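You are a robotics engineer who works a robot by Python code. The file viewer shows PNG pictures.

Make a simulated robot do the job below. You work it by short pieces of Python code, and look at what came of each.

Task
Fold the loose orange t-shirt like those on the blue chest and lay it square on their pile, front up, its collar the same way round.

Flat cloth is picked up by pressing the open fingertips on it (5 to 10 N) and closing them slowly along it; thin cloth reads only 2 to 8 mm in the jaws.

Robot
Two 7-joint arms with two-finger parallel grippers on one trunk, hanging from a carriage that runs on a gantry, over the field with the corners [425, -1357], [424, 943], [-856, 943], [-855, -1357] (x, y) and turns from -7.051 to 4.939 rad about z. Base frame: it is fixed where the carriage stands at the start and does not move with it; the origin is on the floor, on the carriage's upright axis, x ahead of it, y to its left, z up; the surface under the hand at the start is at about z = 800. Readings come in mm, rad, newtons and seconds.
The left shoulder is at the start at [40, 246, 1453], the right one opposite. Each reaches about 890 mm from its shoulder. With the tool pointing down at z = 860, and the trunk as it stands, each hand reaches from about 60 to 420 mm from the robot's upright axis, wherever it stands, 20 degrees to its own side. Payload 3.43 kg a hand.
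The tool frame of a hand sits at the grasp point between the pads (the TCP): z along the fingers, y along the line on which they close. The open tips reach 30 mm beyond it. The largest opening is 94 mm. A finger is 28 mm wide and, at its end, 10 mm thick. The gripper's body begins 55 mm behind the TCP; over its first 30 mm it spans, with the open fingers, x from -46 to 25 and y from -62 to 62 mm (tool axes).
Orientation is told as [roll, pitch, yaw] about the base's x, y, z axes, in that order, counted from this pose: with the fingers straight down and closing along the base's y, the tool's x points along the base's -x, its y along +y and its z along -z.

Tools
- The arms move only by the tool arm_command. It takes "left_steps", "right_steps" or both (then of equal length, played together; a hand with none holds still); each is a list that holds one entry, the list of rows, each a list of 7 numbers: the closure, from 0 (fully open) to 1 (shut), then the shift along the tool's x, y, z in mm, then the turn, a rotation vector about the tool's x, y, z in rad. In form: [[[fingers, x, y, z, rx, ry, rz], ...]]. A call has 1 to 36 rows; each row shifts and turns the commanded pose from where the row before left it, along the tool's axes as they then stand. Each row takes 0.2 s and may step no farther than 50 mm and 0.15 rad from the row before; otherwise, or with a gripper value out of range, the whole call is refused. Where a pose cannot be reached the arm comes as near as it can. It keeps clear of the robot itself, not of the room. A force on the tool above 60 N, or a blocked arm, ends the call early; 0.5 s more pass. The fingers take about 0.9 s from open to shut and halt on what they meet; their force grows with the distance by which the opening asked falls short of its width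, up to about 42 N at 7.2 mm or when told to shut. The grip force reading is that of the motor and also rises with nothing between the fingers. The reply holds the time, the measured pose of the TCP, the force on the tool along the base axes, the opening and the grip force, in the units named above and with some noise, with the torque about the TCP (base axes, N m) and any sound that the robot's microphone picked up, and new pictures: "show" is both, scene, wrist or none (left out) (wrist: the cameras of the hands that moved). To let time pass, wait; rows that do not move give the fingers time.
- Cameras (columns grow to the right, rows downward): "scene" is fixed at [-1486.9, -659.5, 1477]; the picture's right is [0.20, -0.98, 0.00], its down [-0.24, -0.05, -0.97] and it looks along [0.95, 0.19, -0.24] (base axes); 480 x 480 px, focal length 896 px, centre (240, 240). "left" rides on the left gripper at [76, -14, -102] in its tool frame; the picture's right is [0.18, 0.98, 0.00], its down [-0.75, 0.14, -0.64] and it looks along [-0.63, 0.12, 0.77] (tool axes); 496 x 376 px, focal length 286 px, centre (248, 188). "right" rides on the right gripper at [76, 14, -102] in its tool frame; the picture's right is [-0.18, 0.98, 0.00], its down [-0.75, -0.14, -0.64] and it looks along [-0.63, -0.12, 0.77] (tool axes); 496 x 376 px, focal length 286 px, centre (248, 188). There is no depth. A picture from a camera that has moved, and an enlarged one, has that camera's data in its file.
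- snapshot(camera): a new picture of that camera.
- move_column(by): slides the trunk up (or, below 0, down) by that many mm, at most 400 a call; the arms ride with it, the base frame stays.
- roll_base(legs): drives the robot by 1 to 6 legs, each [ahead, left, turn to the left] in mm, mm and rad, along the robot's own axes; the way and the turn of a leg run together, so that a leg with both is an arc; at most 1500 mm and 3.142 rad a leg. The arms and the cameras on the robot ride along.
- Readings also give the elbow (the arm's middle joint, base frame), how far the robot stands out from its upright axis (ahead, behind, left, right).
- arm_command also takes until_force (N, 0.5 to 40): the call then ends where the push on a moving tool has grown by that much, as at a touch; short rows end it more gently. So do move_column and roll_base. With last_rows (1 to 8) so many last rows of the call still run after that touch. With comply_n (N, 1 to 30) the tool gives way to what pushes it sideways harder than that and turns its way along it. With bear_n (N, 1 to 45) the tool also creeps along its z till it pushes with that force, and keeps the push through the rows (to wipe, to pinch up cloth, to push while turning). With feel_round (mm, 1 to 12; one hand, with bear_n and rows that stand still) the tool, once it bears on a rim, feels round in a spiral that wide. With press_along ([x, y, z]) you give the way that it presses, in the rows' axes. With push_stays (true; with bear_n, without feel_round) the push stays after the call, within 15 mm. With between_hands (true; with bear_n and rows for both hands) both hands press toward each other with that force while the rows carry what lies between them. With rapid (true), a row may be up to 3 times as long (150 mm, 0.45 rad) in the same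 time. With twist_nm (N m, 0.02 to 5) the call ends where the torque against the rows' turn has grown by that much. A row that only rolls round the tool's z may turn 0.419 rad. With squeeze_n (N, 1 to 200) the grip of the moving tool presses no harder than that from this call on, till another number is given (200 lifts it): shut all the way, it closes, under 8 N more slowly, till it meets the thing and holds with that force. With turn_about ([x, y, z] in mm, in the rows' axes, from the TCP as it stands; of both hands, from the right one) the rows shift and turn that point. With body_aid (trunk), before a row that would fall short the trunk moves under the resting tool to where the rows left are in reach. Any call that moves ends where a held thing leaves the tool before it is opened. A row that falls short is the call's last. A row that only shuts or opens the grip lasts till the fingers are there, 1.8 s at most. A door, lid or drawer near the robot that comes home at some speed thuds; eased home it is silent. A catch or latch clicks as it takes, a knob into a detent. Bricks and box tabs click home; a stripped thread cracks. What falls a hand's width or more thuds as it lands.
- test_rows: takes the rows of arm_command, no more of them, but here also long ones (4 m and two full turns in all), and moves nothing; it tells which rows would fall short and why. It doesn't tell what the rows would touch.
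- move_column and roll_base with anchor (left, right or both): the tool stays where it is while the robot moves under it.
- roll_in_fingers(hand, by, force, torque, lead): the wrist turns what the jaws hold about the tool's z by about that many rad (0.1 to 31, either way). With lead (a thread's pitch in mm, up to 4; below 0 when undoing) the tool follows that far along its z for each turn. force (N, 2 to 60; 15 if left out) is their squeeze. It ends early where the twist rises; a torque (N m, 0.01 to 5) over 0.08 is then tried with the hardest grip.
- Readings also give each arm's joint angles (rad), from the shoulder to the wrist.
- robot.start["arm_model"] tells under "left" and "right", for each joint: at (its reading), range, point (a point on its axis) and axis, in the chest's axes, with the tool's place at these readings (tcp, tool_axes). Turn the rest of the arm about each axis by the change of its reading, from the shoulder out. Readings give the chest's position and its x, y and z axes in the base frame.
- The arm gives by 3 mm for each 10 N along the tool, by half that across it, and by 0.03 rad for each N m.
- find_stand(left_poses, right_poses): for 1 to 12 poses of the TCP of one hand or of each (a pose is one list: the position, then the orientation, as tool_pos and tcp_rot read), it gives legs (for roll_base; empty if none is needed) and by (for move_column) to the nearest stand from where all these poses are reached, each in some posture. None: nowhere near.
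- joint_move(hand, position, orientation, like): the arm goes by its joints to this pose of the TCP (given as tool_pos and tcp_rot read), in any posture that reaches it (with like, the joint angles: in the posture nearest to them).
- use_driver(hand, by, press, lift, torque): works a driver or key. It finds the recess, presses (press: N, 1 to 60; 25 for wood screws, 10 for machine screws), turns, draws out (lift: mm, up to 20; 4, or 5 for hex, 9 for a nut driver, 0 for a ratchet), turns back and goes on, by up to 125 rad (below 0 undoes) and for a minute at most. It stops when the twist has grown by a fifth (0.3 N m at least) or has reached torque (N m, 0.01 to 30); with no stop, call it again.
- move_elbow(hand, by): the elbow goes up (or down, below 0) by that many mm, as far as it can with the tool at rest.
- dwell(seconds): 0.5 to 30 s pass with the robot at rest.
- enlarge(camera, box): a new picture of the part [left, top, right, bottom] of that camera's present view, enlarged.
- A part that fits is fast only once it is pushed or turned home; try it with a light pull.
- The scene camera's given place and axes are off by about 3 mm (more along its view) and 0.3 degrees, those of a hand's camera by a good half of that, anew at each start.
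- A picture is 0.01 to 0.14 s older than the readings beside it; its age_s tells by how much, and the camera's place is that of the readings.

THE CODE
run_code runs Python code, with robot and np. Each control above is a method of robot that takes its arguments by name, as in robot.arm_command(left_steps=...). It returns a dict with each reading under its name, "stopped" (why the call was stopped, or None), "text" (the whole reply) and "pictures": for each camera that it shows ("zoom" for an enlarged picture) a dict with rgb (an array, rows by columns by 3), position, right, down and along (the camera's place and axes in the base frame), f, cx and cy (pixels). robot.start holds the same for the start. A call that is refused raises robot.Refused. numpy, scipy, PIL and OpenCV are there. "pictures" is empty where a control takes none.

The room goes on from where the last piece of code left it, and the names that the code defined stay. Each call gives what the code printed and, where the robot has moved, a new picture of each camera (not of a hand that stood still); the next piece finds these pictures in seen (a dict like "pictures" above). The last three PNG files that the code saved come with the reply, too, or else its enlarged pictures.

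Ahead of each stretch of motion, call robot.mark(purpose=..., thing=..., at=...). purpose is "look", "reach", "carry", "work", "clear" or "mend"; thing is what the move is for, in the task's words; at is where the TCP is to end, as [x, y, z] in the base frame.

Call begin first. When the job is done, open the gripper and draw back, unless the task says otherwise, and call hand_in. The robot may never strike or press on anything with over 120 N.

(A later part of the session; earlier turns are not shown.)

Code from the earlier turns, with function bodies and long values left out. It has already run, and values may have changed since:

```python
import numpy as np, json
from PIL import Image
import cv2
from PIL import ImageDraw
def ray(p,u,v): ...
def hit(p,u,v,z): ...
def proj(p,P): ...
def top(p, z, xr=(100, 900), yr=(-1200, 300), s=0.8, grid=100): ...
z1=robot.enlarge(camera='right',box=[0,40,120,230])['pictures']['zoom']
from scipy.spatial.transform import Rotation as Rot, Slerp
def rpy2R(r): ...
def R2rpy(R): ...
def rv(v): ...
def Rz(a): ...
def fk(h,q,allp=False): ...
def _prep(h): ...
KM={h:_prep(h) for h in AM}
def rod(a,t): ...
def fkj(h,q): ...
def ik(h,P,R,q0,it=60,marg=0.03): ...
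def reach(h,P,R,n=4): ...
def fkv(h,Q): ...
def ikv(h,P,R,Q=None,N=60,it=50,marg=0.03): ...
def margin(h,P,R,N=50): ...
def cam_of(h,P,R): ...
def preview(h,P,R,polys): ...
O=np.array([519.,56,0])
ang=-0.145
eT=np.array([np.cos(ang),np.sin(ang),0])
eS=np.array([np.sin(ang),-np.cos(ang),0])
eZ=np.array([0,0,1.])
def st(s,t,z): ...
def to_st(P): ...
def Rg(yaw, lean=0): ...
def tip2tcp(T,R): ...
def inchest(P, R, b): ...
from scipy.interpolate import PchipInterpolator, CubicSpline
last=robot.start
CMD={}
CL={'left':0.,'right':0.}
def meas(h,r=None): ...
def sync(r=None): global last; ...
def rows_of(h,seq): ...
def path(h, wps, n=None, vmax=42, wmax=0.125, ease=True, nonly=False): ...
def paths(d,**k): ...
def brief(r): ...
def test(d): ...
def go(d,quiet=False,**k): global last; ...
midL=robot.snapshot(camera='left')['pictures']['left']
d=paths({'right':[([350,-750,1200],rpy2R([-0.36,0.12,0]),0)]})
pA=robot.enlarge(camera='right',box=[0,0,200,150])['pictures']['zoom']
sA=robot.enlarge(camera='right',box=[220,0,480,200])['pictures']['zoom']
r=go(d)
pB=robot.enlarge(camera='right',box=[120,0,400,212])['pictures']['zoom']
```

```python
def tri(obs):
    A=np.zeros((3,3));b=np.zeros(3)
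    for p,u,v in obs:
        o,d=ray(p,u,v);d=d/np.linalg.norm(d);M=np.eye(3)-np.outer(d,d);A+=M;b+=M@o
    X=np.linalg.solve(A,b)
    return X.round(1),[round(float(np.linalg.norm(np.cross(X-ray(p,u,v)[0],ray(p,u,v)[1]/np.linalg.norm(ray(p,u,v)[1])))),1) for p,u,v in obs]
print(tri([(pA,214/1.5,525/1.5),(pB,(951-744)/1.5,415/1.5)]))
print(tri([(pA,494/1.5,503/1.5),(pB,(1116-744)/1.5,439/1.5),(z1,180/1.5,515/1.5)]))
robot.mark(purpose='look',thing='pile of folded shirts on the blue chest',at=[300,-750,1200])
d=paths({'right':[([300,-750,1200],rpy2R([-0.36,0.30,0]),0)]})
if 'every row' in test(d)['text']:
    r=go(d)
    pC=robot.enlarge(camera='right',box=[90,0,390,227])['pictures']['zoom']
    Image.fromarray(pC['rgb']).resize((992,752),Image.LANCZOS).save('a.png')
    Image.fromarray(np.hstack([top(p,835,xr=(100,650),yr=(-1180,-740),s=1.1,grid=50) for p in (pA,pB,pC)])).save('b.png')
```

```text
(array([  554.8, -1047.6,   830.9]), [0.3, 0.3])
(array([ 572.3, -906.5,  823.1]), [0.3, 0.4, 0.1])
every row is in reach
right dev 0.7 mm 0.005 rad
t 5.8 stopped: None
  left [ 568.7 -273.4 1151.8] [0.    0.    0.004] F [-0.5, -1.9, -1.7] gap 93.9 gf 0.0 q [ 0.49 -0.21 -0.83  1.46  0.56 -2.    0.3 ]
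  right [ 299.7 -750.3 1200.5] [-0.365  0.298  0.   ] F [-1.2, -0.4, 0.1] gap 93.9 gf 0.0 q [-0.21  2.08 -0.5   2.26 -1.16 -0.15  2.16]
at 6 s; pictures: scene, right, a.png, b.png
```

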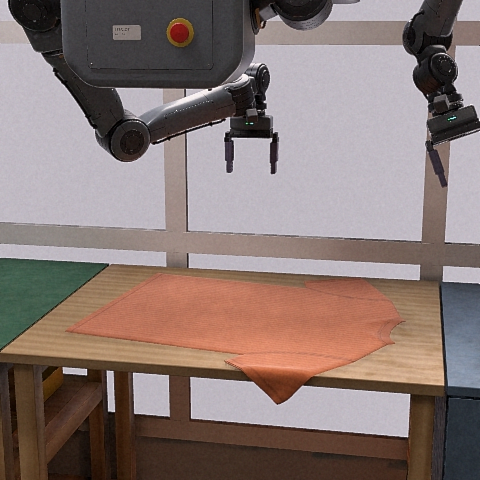

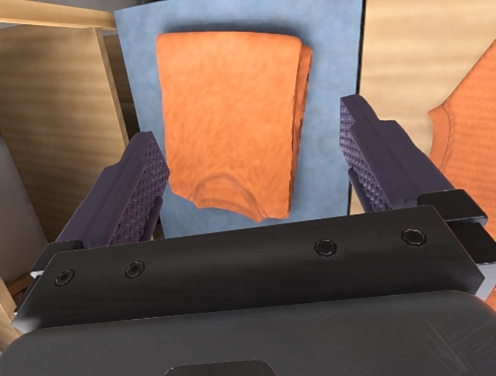

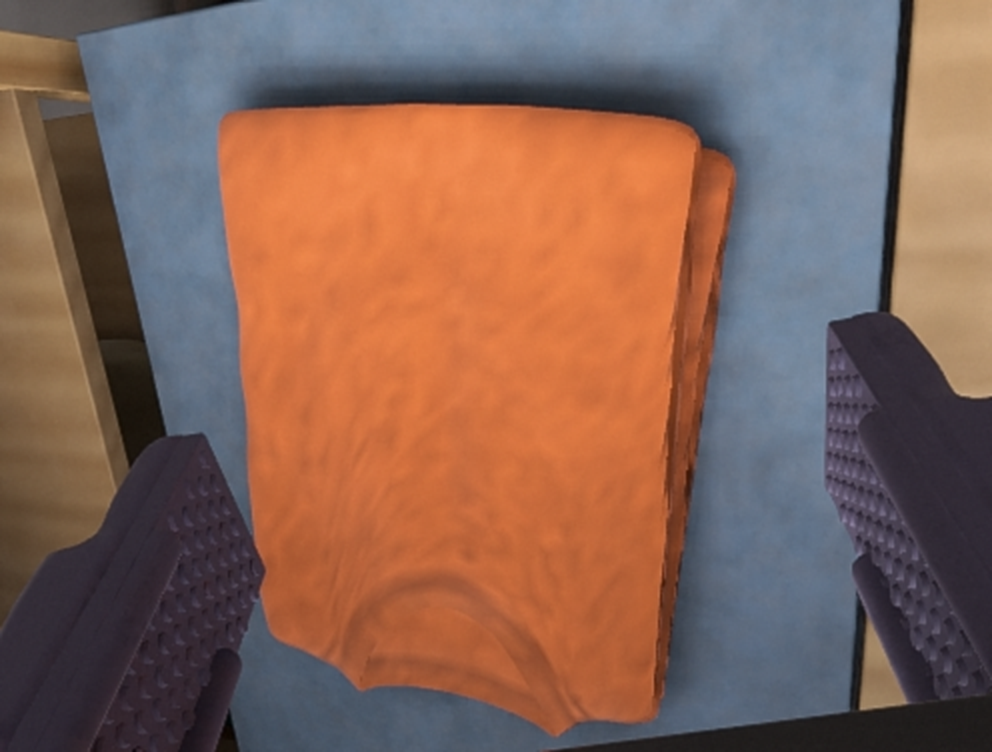

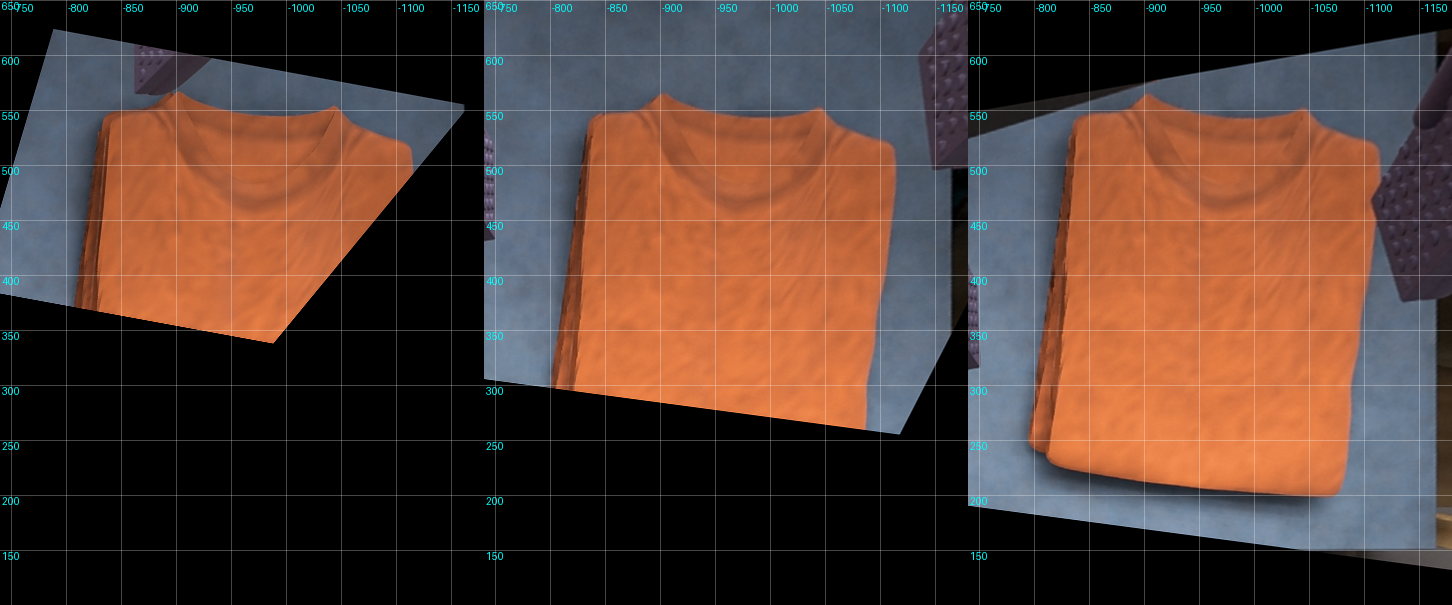

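```python
pD=robot.enlarge(camera='right',box=[260,25,340,105])['pictures']['zoom']
pE=robot.enlarge(camera='right',box=[240,140,330,225])['pictures']['zoom']
Image.fromarray(np.hstack([pD['rgb'],pE['rgb']])).resize((1488,564),Image.LANCZOS).save('a.png')
def orange(im):
    im=im.astype(float);return (im[...,0]>1.45*im[...,1])&(im[...,0]>1.7*im[...,2])&(im[...,0]>60)
top(pC,829,xr=(150,620),yr=(-1160,-760),s=2,grid=50).save('b.png')
print(tri([(pA,40/1.5,484/1.5),(pB,(870-744)/1.5,372/1.5),(pC,272/2,637/2)]))
print(tri([(pA,214/1.5,525/1.5),(pB,(951-744)/1.5,415/1.5),(pC,361/2,689/2)]))
print(tri([(pA,494/1.5,503/1.5),(pB,(1116-744)/1.5,439/1.5),(z1,180/1.5,515/1.5),(pC,557/2,736/2)]))
print(tri([(pA,285/1.5,366/1.5),(pC,437/2,606/2)]))
a=top(sA,803,xr=(300,900),yr=(-700,100),s=1,grid=50);b=top(midL,803,xr=(300,900),yr=(-700,100),s=1,grid=50)
Image.fromarray(np.hstack([a,b])).save('c.png')
```

```text
(array([  513.7, -1106.4,   842.2]), [0.6, 1.3, 0.8])
(array([  557.6, -1052.5,   824.6]), [0.6, 0.8, 0.8])
(array([ 572.5, -906.9,  822.6]), [0.3, 0.4, 0.3, 0.5])
(array([ 499.7, -998.3,  790.9]), [4.6, 4.6])
at 6 s; pictures: a.png, b.png, c.png
```

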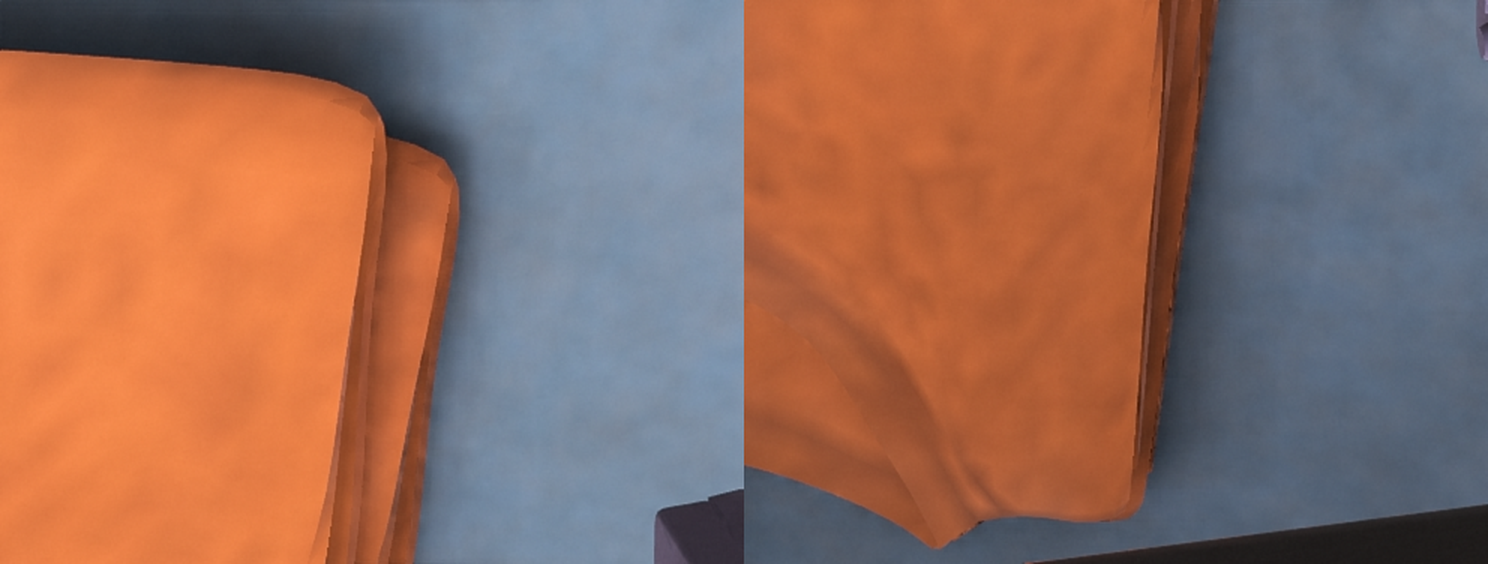

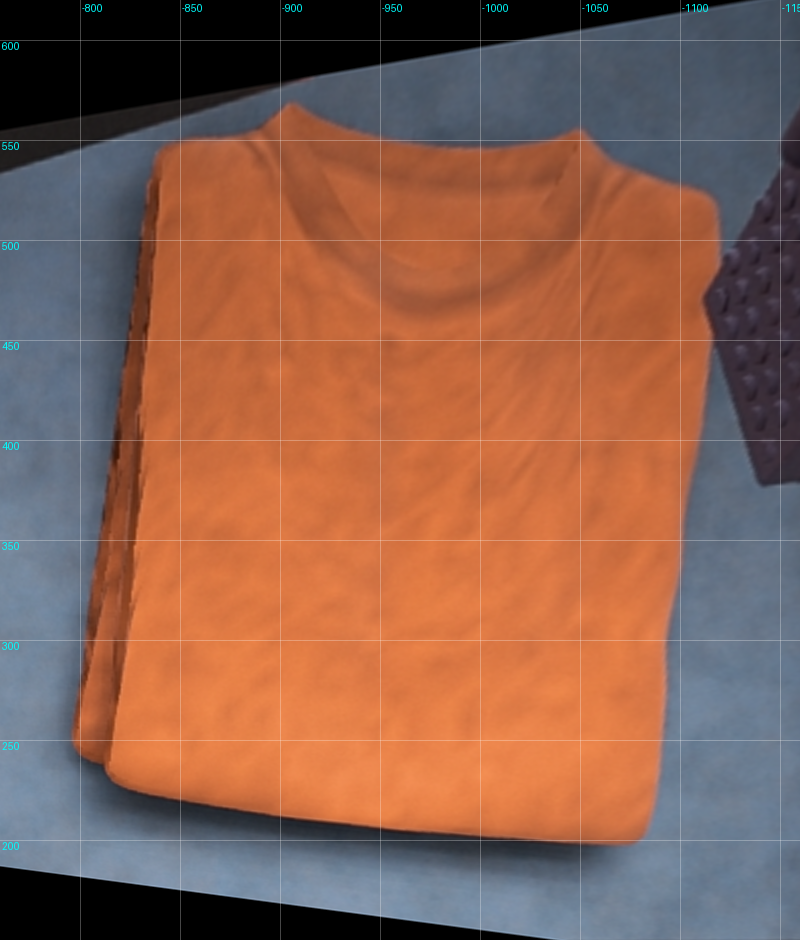

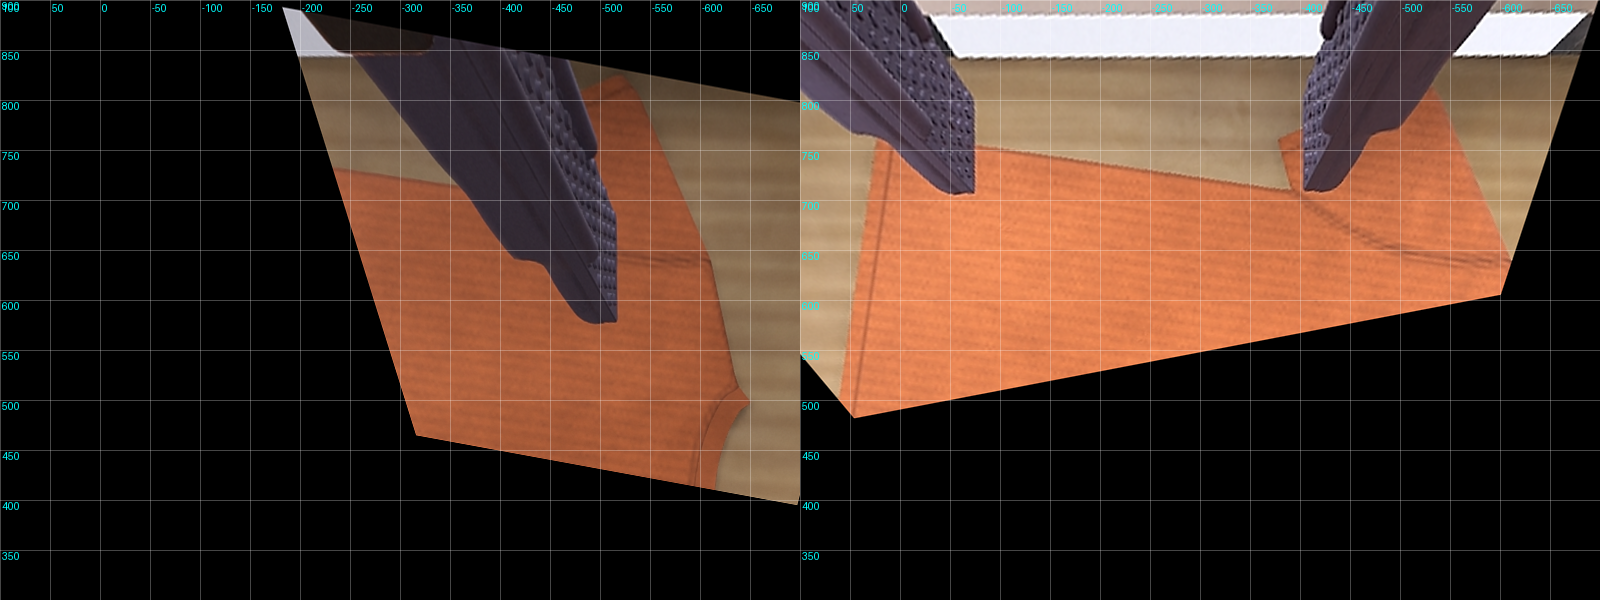

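```python
print('chest near edge',hit(pC,78/2,37/2,800),hit(pC,250/2,1,800))
O=np.array([522.5,56,0]);ang=-0.143
eT=np.array([np.cos(ang),np.sin(ang),0]);eS=np.array([np.sin(ang),-np.cos(ang),0])
YL=ang-np.pi/2;YR=ang+np.pi/2
def cl(gap): return 1-gap/94.
def W(s,t,ztip,yaw,lean,c):
    R=Rg(yaw,lean);return (tip2tcp(st(s,t,ztip),R),R,c)
d={'left':[W(22,-217,880,YL,0,cl(40))],'right':[W(560,-263,880,YR,0,cl(44))]}
full={'left':d['left']+[W(22,-217,803,YL,0,.5),W(22,-197,803,YL,0,1),W(22,-140,855,YL,0.45,1),W(22,-86,818,YL,0.8,1)],
      'right':d['right']+[W(560,-263,803,YR,0,.5),W(560,-241,803,YR,0,1),W(560,-140,890,YR,0.45,1),W(560,-42,818,YR,0.8,1)]}
test(full)
print(d)
dd=paths(d);print(len(dd['left']));test(dd)
```

```text
chest near edge [  144.05392267 -1198.46280208   800.        ] [  143.0949786  -1069.87197531   800.        ]
left hand would fall short: row 1, 2, 3, 4, 5 (row 1: the arm would meet the robot's body; short by 482.0 mm and 1.676 rad; another posture of the arm reaches the last pose; with body_aid the robot looks for a place from which the rows are in reach)
{'left': [(array([304.57964933,  65.14990521, 910.        ]), array([[ 0.14251313,  0.98979291,  0.        ],
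       [ 0.98979291, -0.14251313,  0.        ],
       [ 0.        ,  0.        , -1.        ]]), 0.574468085106383)], 'right': [(array([ 182.37711134, -460.8030772 ,  910.        ]), array([[-0.14251313, -0.98979291,  0.        ],
       [-0.98979291,  0.14251313,  0.        ],
       [ 0.        ,  0.        , -1.        ]]), 0.5319148936170213)]}
18
left hand would fall short: row 2, 3, 4, 5, 6, 7, 8, 9, 10, 11, 12, 13, 14, 15, 16, 17, 18 (row 2: the arm would meet the robot's body; short by 8.0 mm and 0.035 rad; another posture of the arm reaches the last pose; with body_aid the robot looks for a place from which the rows are in reach)
at 6 s; pictures: scene
```

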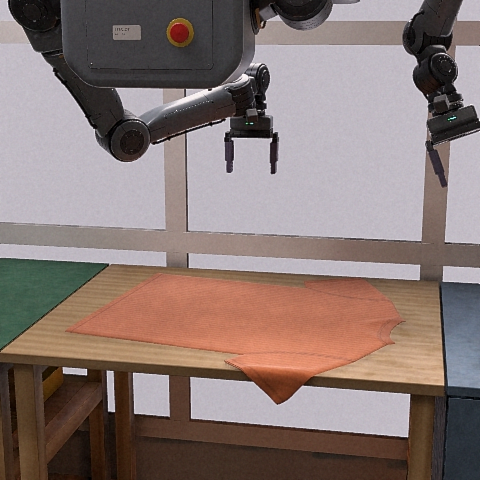

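```python
def base():
    a=last['chest axes'][0];c=last['chest position'];return (c[0],c[1],np.arctan2(a[1],a[0]),c[2])
def follow(h,wps,bs=None,Q=None,N=150,show=8):
    # postures at the first pose, followed through the others
    lo,hi=KM[h][5].T;bs=bs or [base()]*len(wps)
    pr=[inchest(w[0],w[1],b) for w,b in zip(wps,bs)]
    Q,ok,ps=ikv(h,*pr[0],Q=Q,N=N);Q=Q[ok];Q0=Q.copy();E0=ps[ok][:,3]
    if len(Q)==0: print('none');return
    m=np.minimum(Q-lo,hi-Q).min(1);good=np.ones(len(Q),bool);fail=np.full(len(Q),99)
    for i,((p0,r0),(p1,r1)) in enumerate(zip(pr[:-1],pr[1:])):
        w=Rot.from_matrix(r0.T@r1).as_rotvec();n=int(max(np.linalg.norm(p1-p0)/40,np.linalg.norm(w)/0.15))+1
        for k in range(1,n+1):
            Q,ok,ps=ikv(h,p0+(p1-p0)*k/n,r0@rv(w*k/n),Q=Q,it=8);fail[(~ok)&good]=i+1;good&=ok;m=np.minimum(m,np.minimum(Q-lo,hi-Q).min(1))
    sc=np.where(good,m,-1+fail*0.01);o=np.argsort(-sc);shown=[]
    for i in o:
        if all(np.abs(Q0[i]-s).max()>0.3 for s in shown):
            shown.append(Q0[i]);print('%.2f'%sc[i],Q0[i].round(2),E0[i].round(0),'->',Q[i].round(2))
        if len(shown)>=show:break
    return shown
follow('left',full['left']);print()
follow('right',full['right']);print()
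follow('right',[CMD['right']]+full['right'],Q=np.array([last['right_joint angles']]))
```

```text
0.20 [-0.67 -0.01  0.07  1.96 -0.13 -1.29 -1.66] [-145.  245. -286.] -> [ 0.48 -0.02 -0.11  0.4  -0.02 -1.67 -1.6 ]
0.20 [-0.65 -0.14  0.07  1.96  0.23 -1.29 -2.08] [-139.  202. -286.] -> [ 0.51 -0.05 -0.14  0.33  0.26 -1.64 -1.85]
0.20 [-0.64  0.14  0.04  1.95 -0.49 -1.27 -1.2 ] [-136.  295. -287.] -> [ 0.53  0.   -0.09  0.3  -0.29 -1.63 -1.37]
0.17 [-0.61  0.28 -0.02  1.93 -0.7  -1.23 -0.88] [-120.  338. -286.] -> [ 0.58  0.01 -0.1   0.2  -0.35 -1.58 -1.31]
0.03 [-0.53  0.48 -0.17  1.92 -0.85 -1.15 -0.51] [ -87.  398. -277.] -> [ 0.6   0.01 -0.11  0.17 -0.35 -1.56 -1.31]
0.03 [-0.36  0.74 -0.47  1.92 -0.89 -1.02 -0.14] [ -25.  464. -253.] -> [ 0.6   0.01 -0.11  0.17 -0.35 -1.56 -1.31]
0.03 [-0.56 -0.37  0.17  1.93  0.7  -1.23 -2.73] [-102.  128. -286.] -> [ 0.58 -0.07 -0.12  0.19  0.35 -1.57 -1.93]
-0.96 [ 0.25  1.   -1.29  1.93 -0.76 -0.84  0.3 ] [  99.  515. -201.] -> [ 1.01  0.06 -2.54  0.69 -0.99  0.82  0.7 ]

0.13 [-0.98 -0.22  0.2   2.06 -0.08 -1.06 -1.65] [-218. -177. -211.] -> [ 0.29  0.06  0.15  0.68  0.02 -1.78 -1.61]
0.11 [-1.    0.11  0.03  2.06 -0.17 -1.04 -1.2 ] [-227. -284. -207.] -> [ 0.32  0.08  0.23  0.63 -0.38 -1.76 -1.27]
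0.05 [-0.98  0.37 -0.11  2.05 -0.21 -1.02 -0.87] [-206. -365. -203.] -> [ 0.39  0.13  0.25  0.46 -0.67 -1.7  -1.  ]
0.03 [-0.89  0.65 -0.31  2.05 -0.23 -1.   -0.52] [-155. -445. -195.] -> [ 0.41  0.13  0.24  0.44 -0.7  -1.69 -0.98]
-0.96 [ 0.87  0.88 -2.51  2.06 -0.09 -0.9   0.75] [ 199. -497. -167.] -> [ 0.82  0.1  -2.54  0.31 -1.08  1.04  0.58]
-0.96 [ 0.58  1.05 -2.13  2.06 -0.13 -0.91  0.52] [ 132. -526. -170.] -> [ 0.88  0.16 -2.54  0.46 -0.99  0.99  0.68]
-0.96 [-0.57  0.98 -0.77  2.05 -0.22 -0.96 -0.09] [ -53. -517. -185.] -> [ 0.93  0.2  -2.54  0.58 -0.9   0.96  0.78]
-0.96 [-0.03  1.12 -1.42  2.05 -0.18 -0.93  0.23] [  40. -537. -177.] -> [ 0.93  0.2  -2.54  0.58 -0.9   0.96  0.78]

-0.95 [-0.21  2.07 -0.5   2.25 -1.16 -0.14  2.15] [  98. -550.  141.] -> [ 0.93  0.2  -2.54  0.58 -0.9   0.96  0.78]
at 6 s; pictures: none, as the robot has not moved
```

```python
wl=W(22,-217,900,YL,0,0)
robot.mark(purpose='reach',thing='near hem corner of the orange t-shirt',at=wl[0].round().tolist())
r=robot.joint_move(hand='left',position=wl[0].tolist(),orientation=R2rpy(wl[1]).tolist(),like=[-0.64,0.14,0.04,1.95,-0.49,-1.27,-1.2]);last=r;CMD['left']=meas('left');brief(r)
vL=robot.snapshot(camera='left')['pictures']['left']
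test(full)
d={'left':[W(22,-217,850,YL,0,cl(40))],'right':[W(560,-263,870,YR,0,cl(44))]}
dd=paths(d);test(dd)
top(vL,803,xr=(100,500),yr=(-300,200),s=2,grid=50).save('a.png')
```

```text
t 8.9 stopped: None
  left [304.3  64.9 930.2] [ 0.     0.    -1.719] F [-0.5, 0.0, -0.5] gap 93.9 gf 0.1 q [-0.66  0.1   0.1   2.02 -0.59 -1.32 -1.17]
  right [ 300.1 -750.3 1200.2] [-0.363  0.297 -0.002] F [-1.5, 0.3, -0.2] gap 93.9 gf 0.1 q [-0.2   2.08 -0.5   2.26 -1.16 -0.14  2.16]
every row is in reach
every row is in reach
at 9 s; pictures: scene, left, a.png
```

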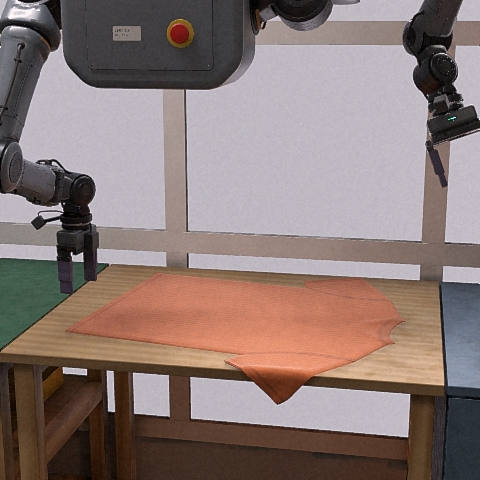

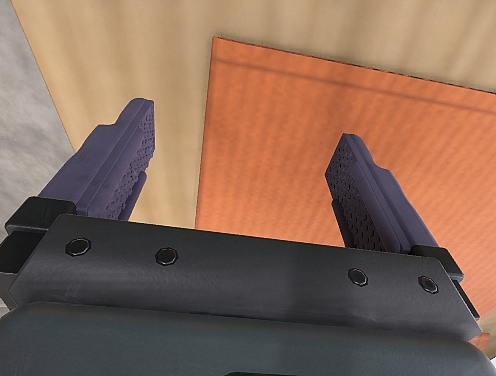

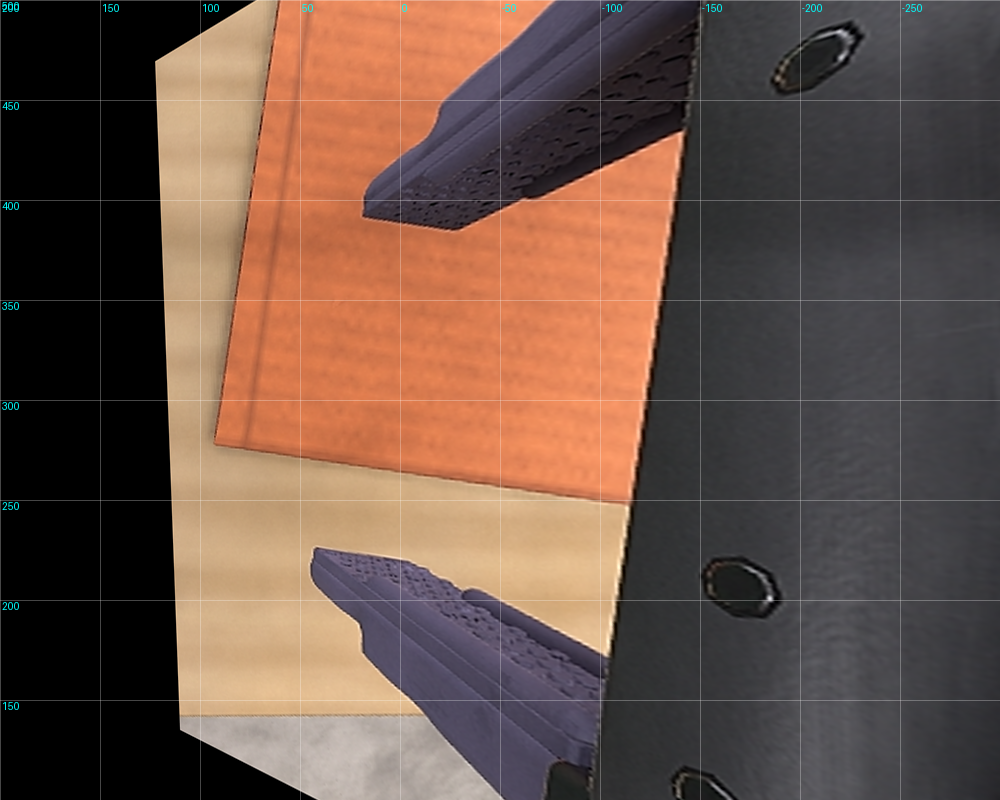

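```python
d={'left':[W(19,-218,835,YL,0,cl(40))],'right':[W(560,-263,870,YR,0,cl(44))]}
robot.mark(purpose='reach',thing='near sleeve and hem corner of the orange t-shirt',at=d['right'][0][0].round().tolist())
r=go(paths(d))
vR=robot.snapshot(camera='right')['pictures']['right']
top(vR,803,xr=(50,400),yr=(-600,-200),s=2,grid=50).save('a.png')
```

```text
left dev 0.8 mm 0.006 rad
right dev 0.2 mm 0.004 rad
t 12.6 stopped: None
  left [304.8  68.1 865.1] [-0.003  0.002 -1.709] F [-0.1, 0.8, 0.3] gap 41.0 gf 0.0 q [-0.58  0.24 -0.06  1.79 -0.42 -1.16 -1.14]
  right [ 182.5 -460.8  899.9] [ 0.    -0.004  1.428] F [-0.5, 0.0, -1.8] gap 44.1 gf 0.1 q [-0.49  1.   -0.87  2.02 -0.2  -0.94 -0.04]
at 13 s; pictures: scene, right, left, a.png
```

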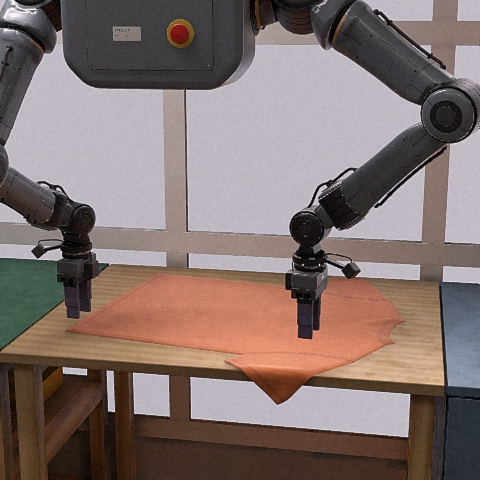

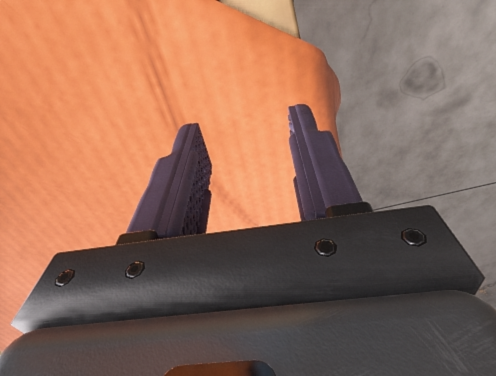

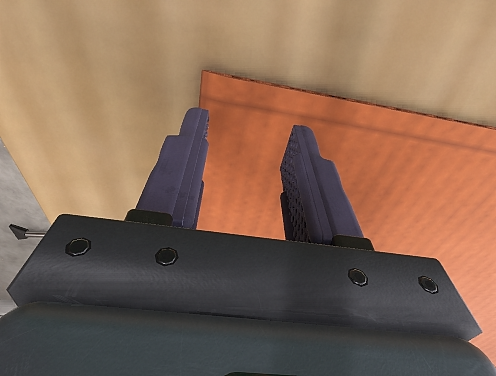

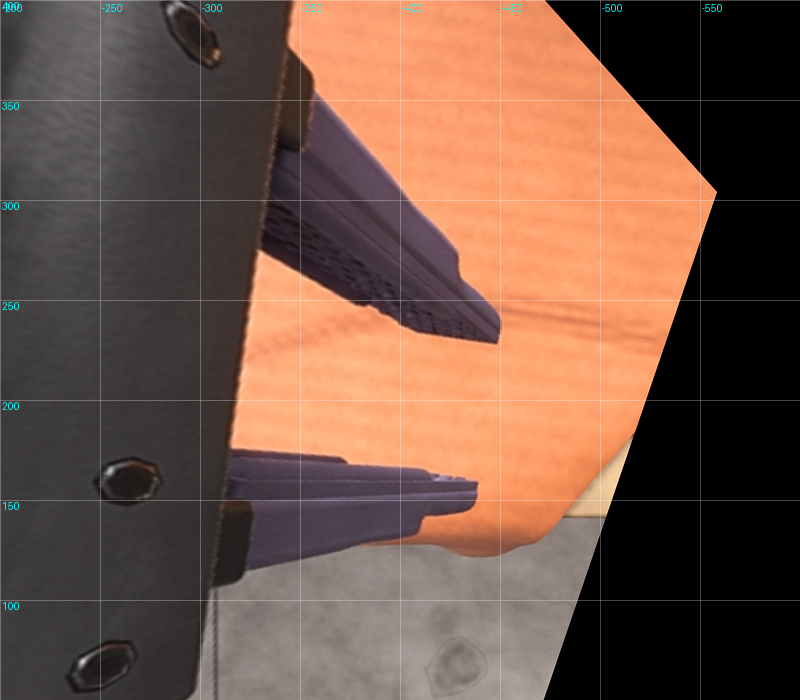

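```python
d={'left':[W(19,-218,807,YL,0,cl(40))],'right':[W(558,-266,808,YR,0,cl(44))]}
r=go(paths(d,vmax=25))
def pinch_seq(h,dirv,gap,n=8,wait=5):
    P,R=CMD[h];seq=[(P,R,cl(gap))]*wait
    for k in range(1,n+2):
        g=gap*max(0,1-k/n);sh=(gap-5)/2*min(1,(k-1)/(n-1))
        seq.append((P+dirv*sh,R,cl(g)))
    return seq+[seq[-1]]*2
robot.mark(purpose='reach',thing='near side of the orange t-shirt',at=(CMD['right'][0]+eT*20-eZ*5).round().tolist())
r=go({'left':pinch_seq('left',eT,40),'right':pinch_seq('right',eT,44)},bear_n=7)
print(r['text'])
def zoom(cam,box): return robot.enlarge(camera=cam,box=box)['pictures']['zoom']
def save2(ims,name,s=1.5):
    H=max(i.shape[0] for i in ims);a=np.hstack([np.pad(i,((0,H-i.shape[0]),(0,0),(0,0))) for i in ims]);Image.fromarray(a).resize((int(a.shape[1]*s),int(H*s)),Image.LANCZOS).save(name)
save2([zoom('left',[170,50,330,170])['rgb'],zoom('right',[170,50,330,170])['rgb']],'a.png')
save2([zoom('scene',[50,290,130,370])['rgb'],zoom('scene',[240,310,340,410])['rgb']],'b.png')
```

```text
left dev 0.6 mm 0.005 rad
right dev 0.4 mm 0.004 rad
t 13.8 stopped: None
  left [304.4  68.3 837.4] [-0.003  0.002 -1.71 ] F [-0.7, -0.1, 0.0] gap 41.0 gf 0.0 q [-0.55  0.26 -0.11  1.69 -0.35 -1.09 -1.18]
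  right [ 179.3 -458.4  837.8] [ 0.    -0.004  1.426] F [-2.0, -0.7, -0.2] gap 44.1 gf 0.1 q [-0.43  0.87 -0.93  1.79 -0.13 -0.84 -0.15]
left dev 4.6 mm 0.005 rad
right dev 5.8 mm 0.006 rad
t 17.8 stopped: None
  left [321.6  66.6 832.5] [ 0.003  0.002 -1.71 ] F [-5.0, 0.0, 9.6] gap 4.9 gf 11.8 q [-0.5   0.25 -0.12  1.65 -0.35 -1.09 -1.18]
  right [ 197.5 -460.4  832.4] [ 0.003 -0.005  1.429] F [-2.3, 0.4, 7.7] gap 4.2 gf 5.9 q [-0.4   0.86 -0.9   1.76 -0.21 -0.83 -0.13]
t: 17.8
left_tool_pos: [321.6, 66.6, 832.5]
left_tcp_rot: [0.003, 0.002, -1.71]
left_wrist_force: [-5.0, 0.0, 9.6]
left_mean force: [-4.87, 0.49, 7.14]
left_torque: [-0.22, -0.29, 0.05]
left_finger_gap: 4.9
left_grasp_force: 11.8
left_joint angles: [-0.496, 0.25, -0.119, 1.648, -0.347, -1.089, -1.176]
left_elbow: [21.0, 131.0, 1209.0]
right_tool_pos: [197.5, -460.4, 832.4]
right_tcp_rot: [0.003, -0.005, 1.429]
right_wrist_force: [-2.3, 0.4, 7.7]
right_mean force: [-2.3, 0.32, 7.74]
right_torque: [-0.18, -0.03, -0.22]
right_finger_gap: 4.2
right_grasp_force: 5.9
right_joint angles: [-0.396, 0.855, -0.895, 1.763, -0.208, -0.834, -0.126]
right_elbow: [79.0, -681.0, 1283.0]
left joints allow a turn about the tool's z of: [3.84, -1.396]
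right joints allow a turn about the tool's z of: [3.316, -3.84]
trunk travel left (down, up): [-746.0, 35.0]
robot x, y, heading: [111.0, -196.6, 0.007]
stands out: [260.0, 160.0, 390.0, 570.0]
chest position: [111.8, -195.2, 1512.9]
chest axes: [[1.0, 0.0039, -0.0004], [-0.0039, 1.0, 0.0001], [0.0004, -0.0001, 1.0]]
at 18 s; pictures: scene, right, left, a.png, b.png
```

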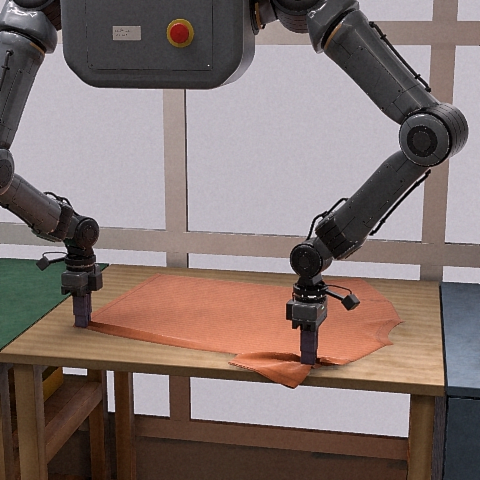

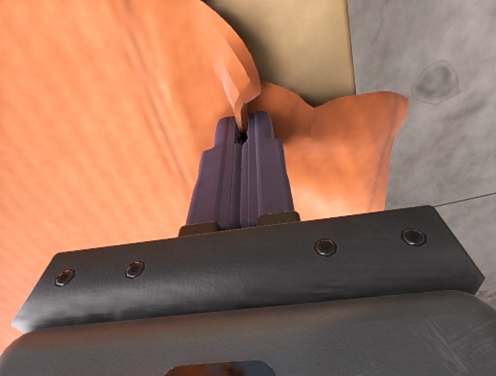

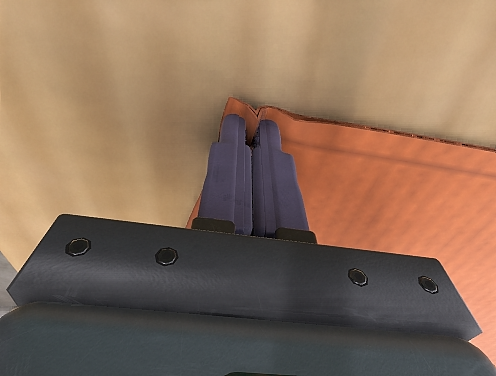

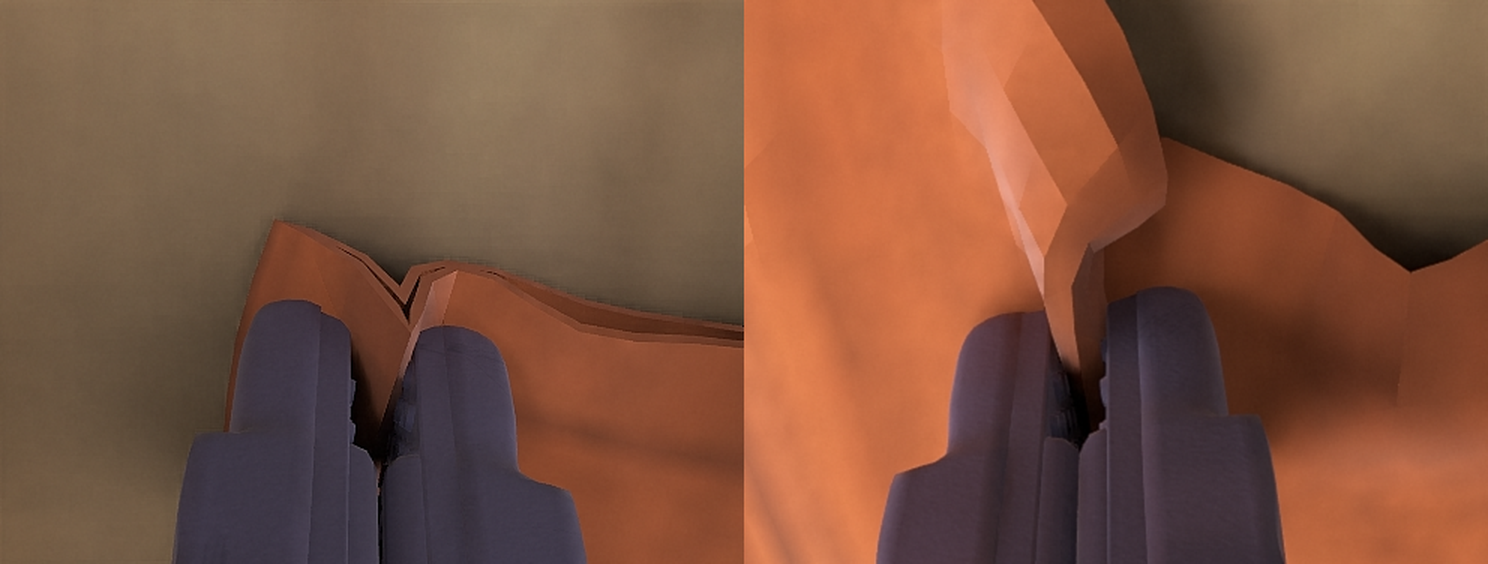

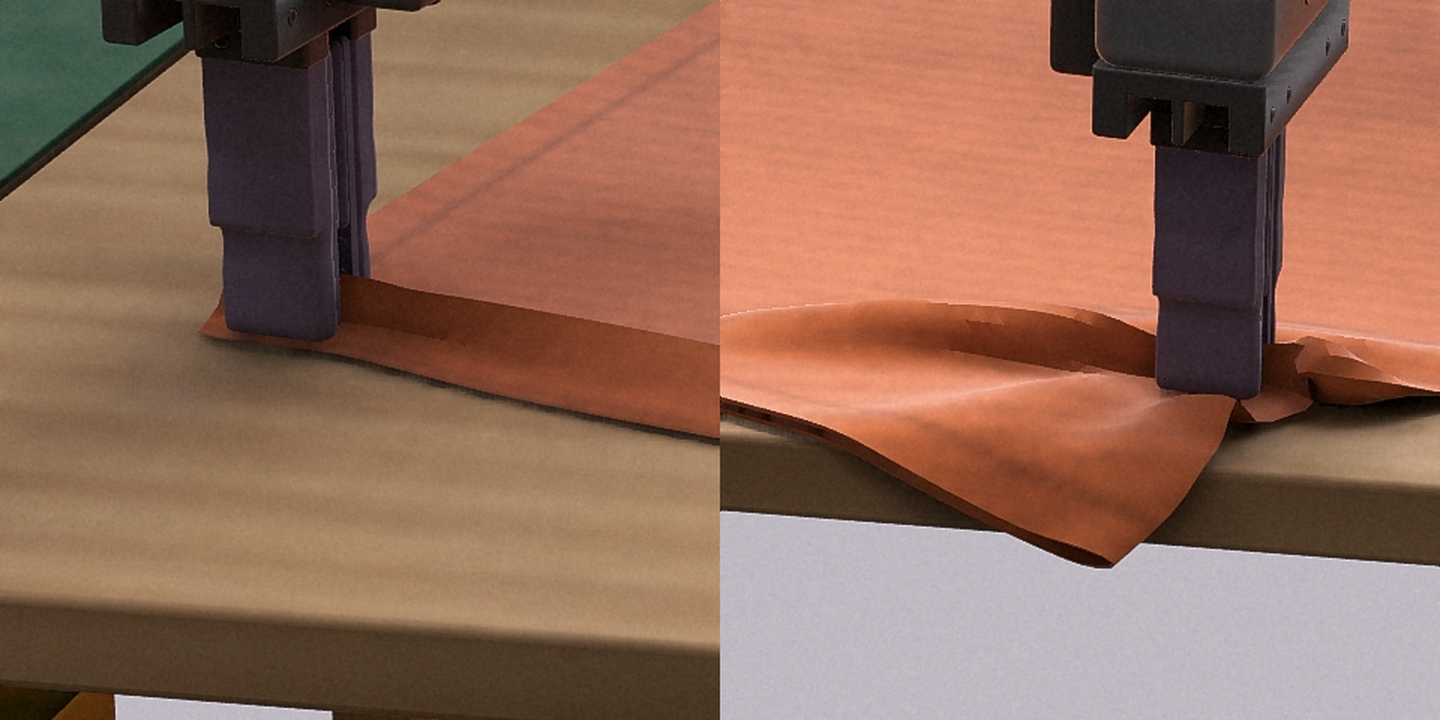

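```python
def tip(h): return CMD[h][0]+30*CMD[h][1][:,2]
def shared(d,n,ease=(True,True),u=None):
    out={}
    for h,wps in d.items():
        Wp=[(CMD[h][0],CMD[h][1],CL[h])]+list(wps);uu=np.linspace(0,1,len(Wp)) if u is None else np.array(u,float)/u[-1]
        f=PchipInterpolator(uu,np.array([w[0] for w in Wp]));sl=Slerp(uu,Rot.from_matrix(np.array([w[1] for w in Wp])))
        x=(np.arange(n)+.5)/n;v=np.minimum(1,np.minimum(x/0.18 if ease[0] else 1+0*x,(1-x)/0.18 if ease[1] else 1+0*x));x=np.clip(np.cumsum(v)/v.sum(),0,1)
        out[h]=[(f(t),sl(t).as_matrix(),float(np.interp(t,uu,[w[2] for w in Wp]))) for t in x]
    return out
print(to_st(tip('left')),to_st(tip('right')))
sL,sR=19,557.5
arc={'left':[W(sL,-182,830,YL,.15,1),W(sL,-143,854,YL,.42,1),W(sL,-108,842,YL,.68,1),W(sL,-88,822,YL,.8,1)],
     'right':[W(sR,-208,855,YR,.15,1),W(sR,-143,897,YR,.42,1),W(sR,-82,864,YR,.68,1),W(sR,-42,822,YR,.8,1)]}
test(shared(arc,20))
robot.mark(purpose='work',thing='fold the near side of the orange t-shirt in',at=arc['right'][-1][0].round().tolist())
r=go(shared({h:w[:3] for h,w in arc.items()},14))
save2([zoom('scene',[50,260,230,400])['rgb'],zoom('scene',[230,260,410,400])['rgb']],'b.png')
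```

```text
[  18.07874208 -200.27026367  802.500195  ] [ 557.29593658 -248.17909614  802.40051   ]
every row is in reach
left dev 2.4 mm 0.003 rad
right dev 1.2 mm 0.009 rad
t 21.2 stopped: None
  left [431.8  50.  862.9] [-0.681 -0.002 -1.712] F [-1.2, 2.1, 2.0] gap 4.9 gf 10.6 q [ 0.18  0.    0.05  0.97 -0.47 -1.85 -1.26]
  right [ 381.5 -487.4  886.8] [0.675 0.005 1.422] F [0.9, 0.9, 0.6] gap 4.2 gf 5.7 q [ 0.71  0.57 -1.46  0.97 -1.45 -0.05  0.51]
at 22 s; pictures: scene, right, left, b.png
```

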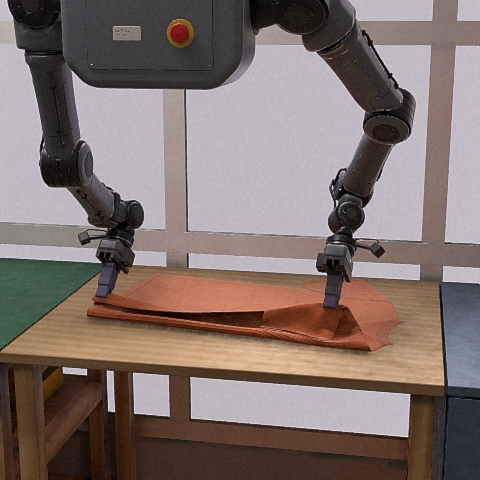

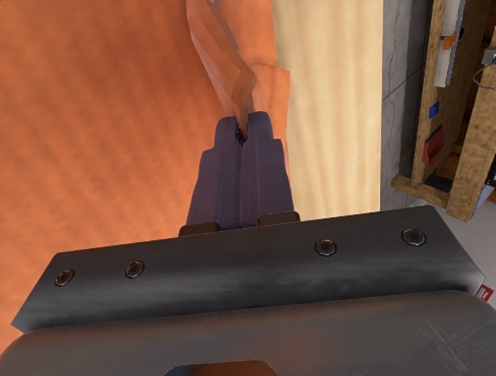

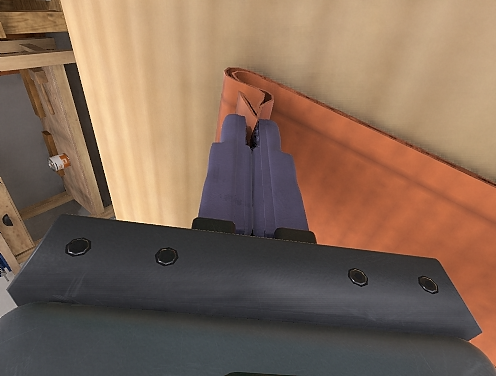

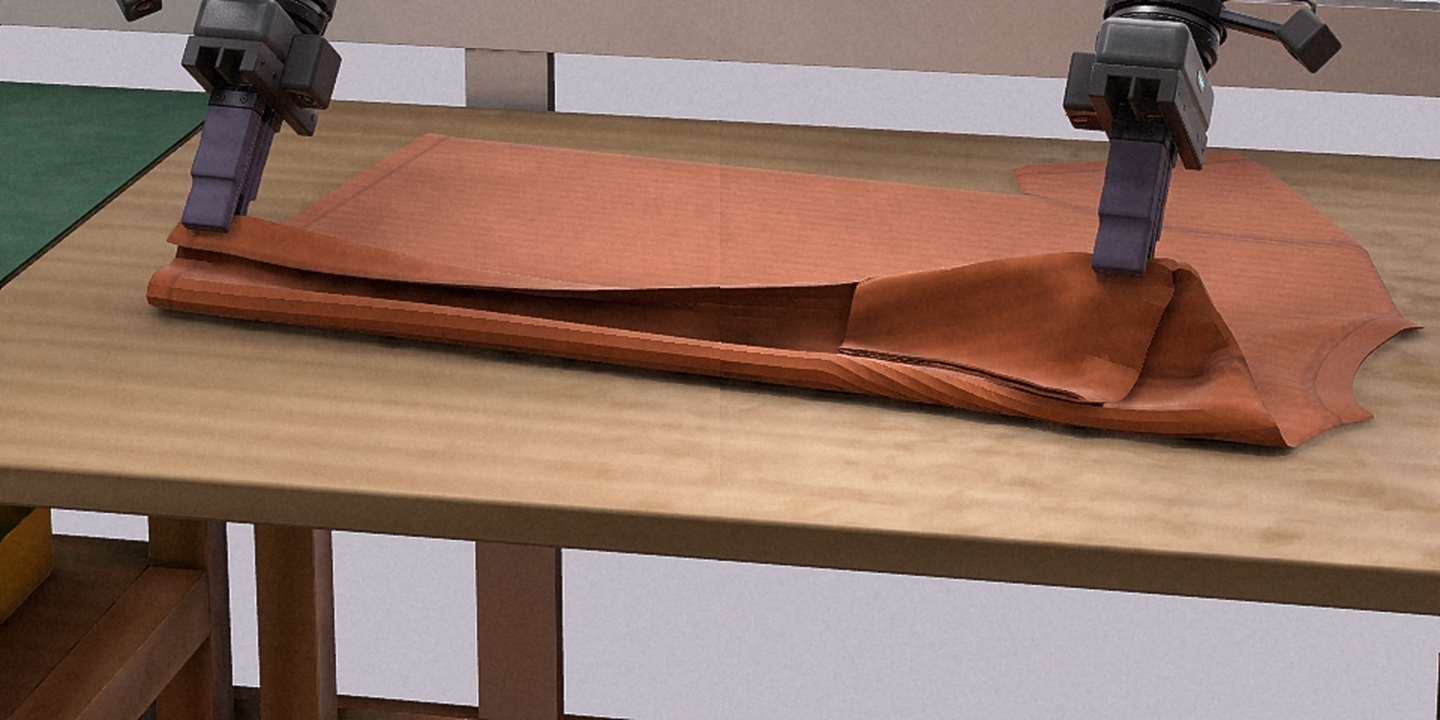

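```python
def topst(p,z,sr=(-60,760),tr=(-300,420),s=1.5,grid=50,marks=(-138,138)):
    H=int((tr[1]-tr[0])*s);Wd=int((sr[1]-sr[0])*s)
    T=tr[1]-(np.arange(H)+.5)/s;Sx=sr[0]+(np.arange(Wd)+.5)/s
    TT,SS=np.meshgrid(T,Sx,indexing='ij');P=O+SS[...,None]*eS+TT[...,None]*eT+z*eZ
    u,v,w=proj(p,P);u=np.where(w>0,u,-99)
    I=Image.fromarray(cv2.remap(np.ascontiguousarray(p['rgb']),(u-.5).astype('f4'),(v-.5).astype('f4'),cv2.INTER_CUBIC));d=ImageDraw.Draw(I,'RGBA')
    for t in range(int(np.ceil(tr[0]/grid))*grid,int(tr[1])+1,grid):
        d.line([(0,(tr[1]-t)*s),(Wd,(tr[1]-t)*s)],fill=(255,255,255,50));d.text((2,(tr[1]-t)*s),str(t),fill=(0,255,255))
    for x in range(int(np.ceil(sr[0]/grid))*grid,int(sr[1])+1,grid):
        d.line([((x-sr[0])*s,0),((x-sr[0])*s,H)],fill=(255,255,255,50));d.text(((x-sr[0])*s+2,2),str(x),fill=(0,255,255))
    for t in marks: d.line([(0,(tr[1]-t)*s),(Wd,(tr[1]-t)*s)],fill=(0,255,0,140))
    return np.array(I)
def snap(c): return robot.snapshot(camera=c)['pictures'][c]
r=go(shared({h:w[3:] for h,w in arc.items()},5))
save2([zoom('scene',[50,260,230,400])['rgb'],zoom('scene',[230,260,410,400])['rgb']],'b.png')
save2([topst(snap('left'),808,(-40,300),(-220,50),2),topst(snap('right'),808,(400,740),(-220,50),2)],'a.png',1)
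```

```text
left dev 2.7 mm 0.007 rad
right dev 8.5 mm 0.027 rad
t 23.9 stopped: None
  left [453.6  46.7 840.2] [-0.803 -0.005 -1.71 ] F [-0.7, 1.4, 0.5] gap 4.9 gf 10.8 q [ 0.49  0.01 -0.07  0.37 -0.31 -1.67 -1.36]
  right [ 417.4 -492.4  849.4] [0.773 0.005 1.428] F [1.7, 3.0, -0.9] gap 4.2 gf 5.1 q [ 0.86  0.13 -2.55  0.38 -1.07  0.99  0.61]
at 24 s; pictures: scene, right, left, b.png, a.png
```

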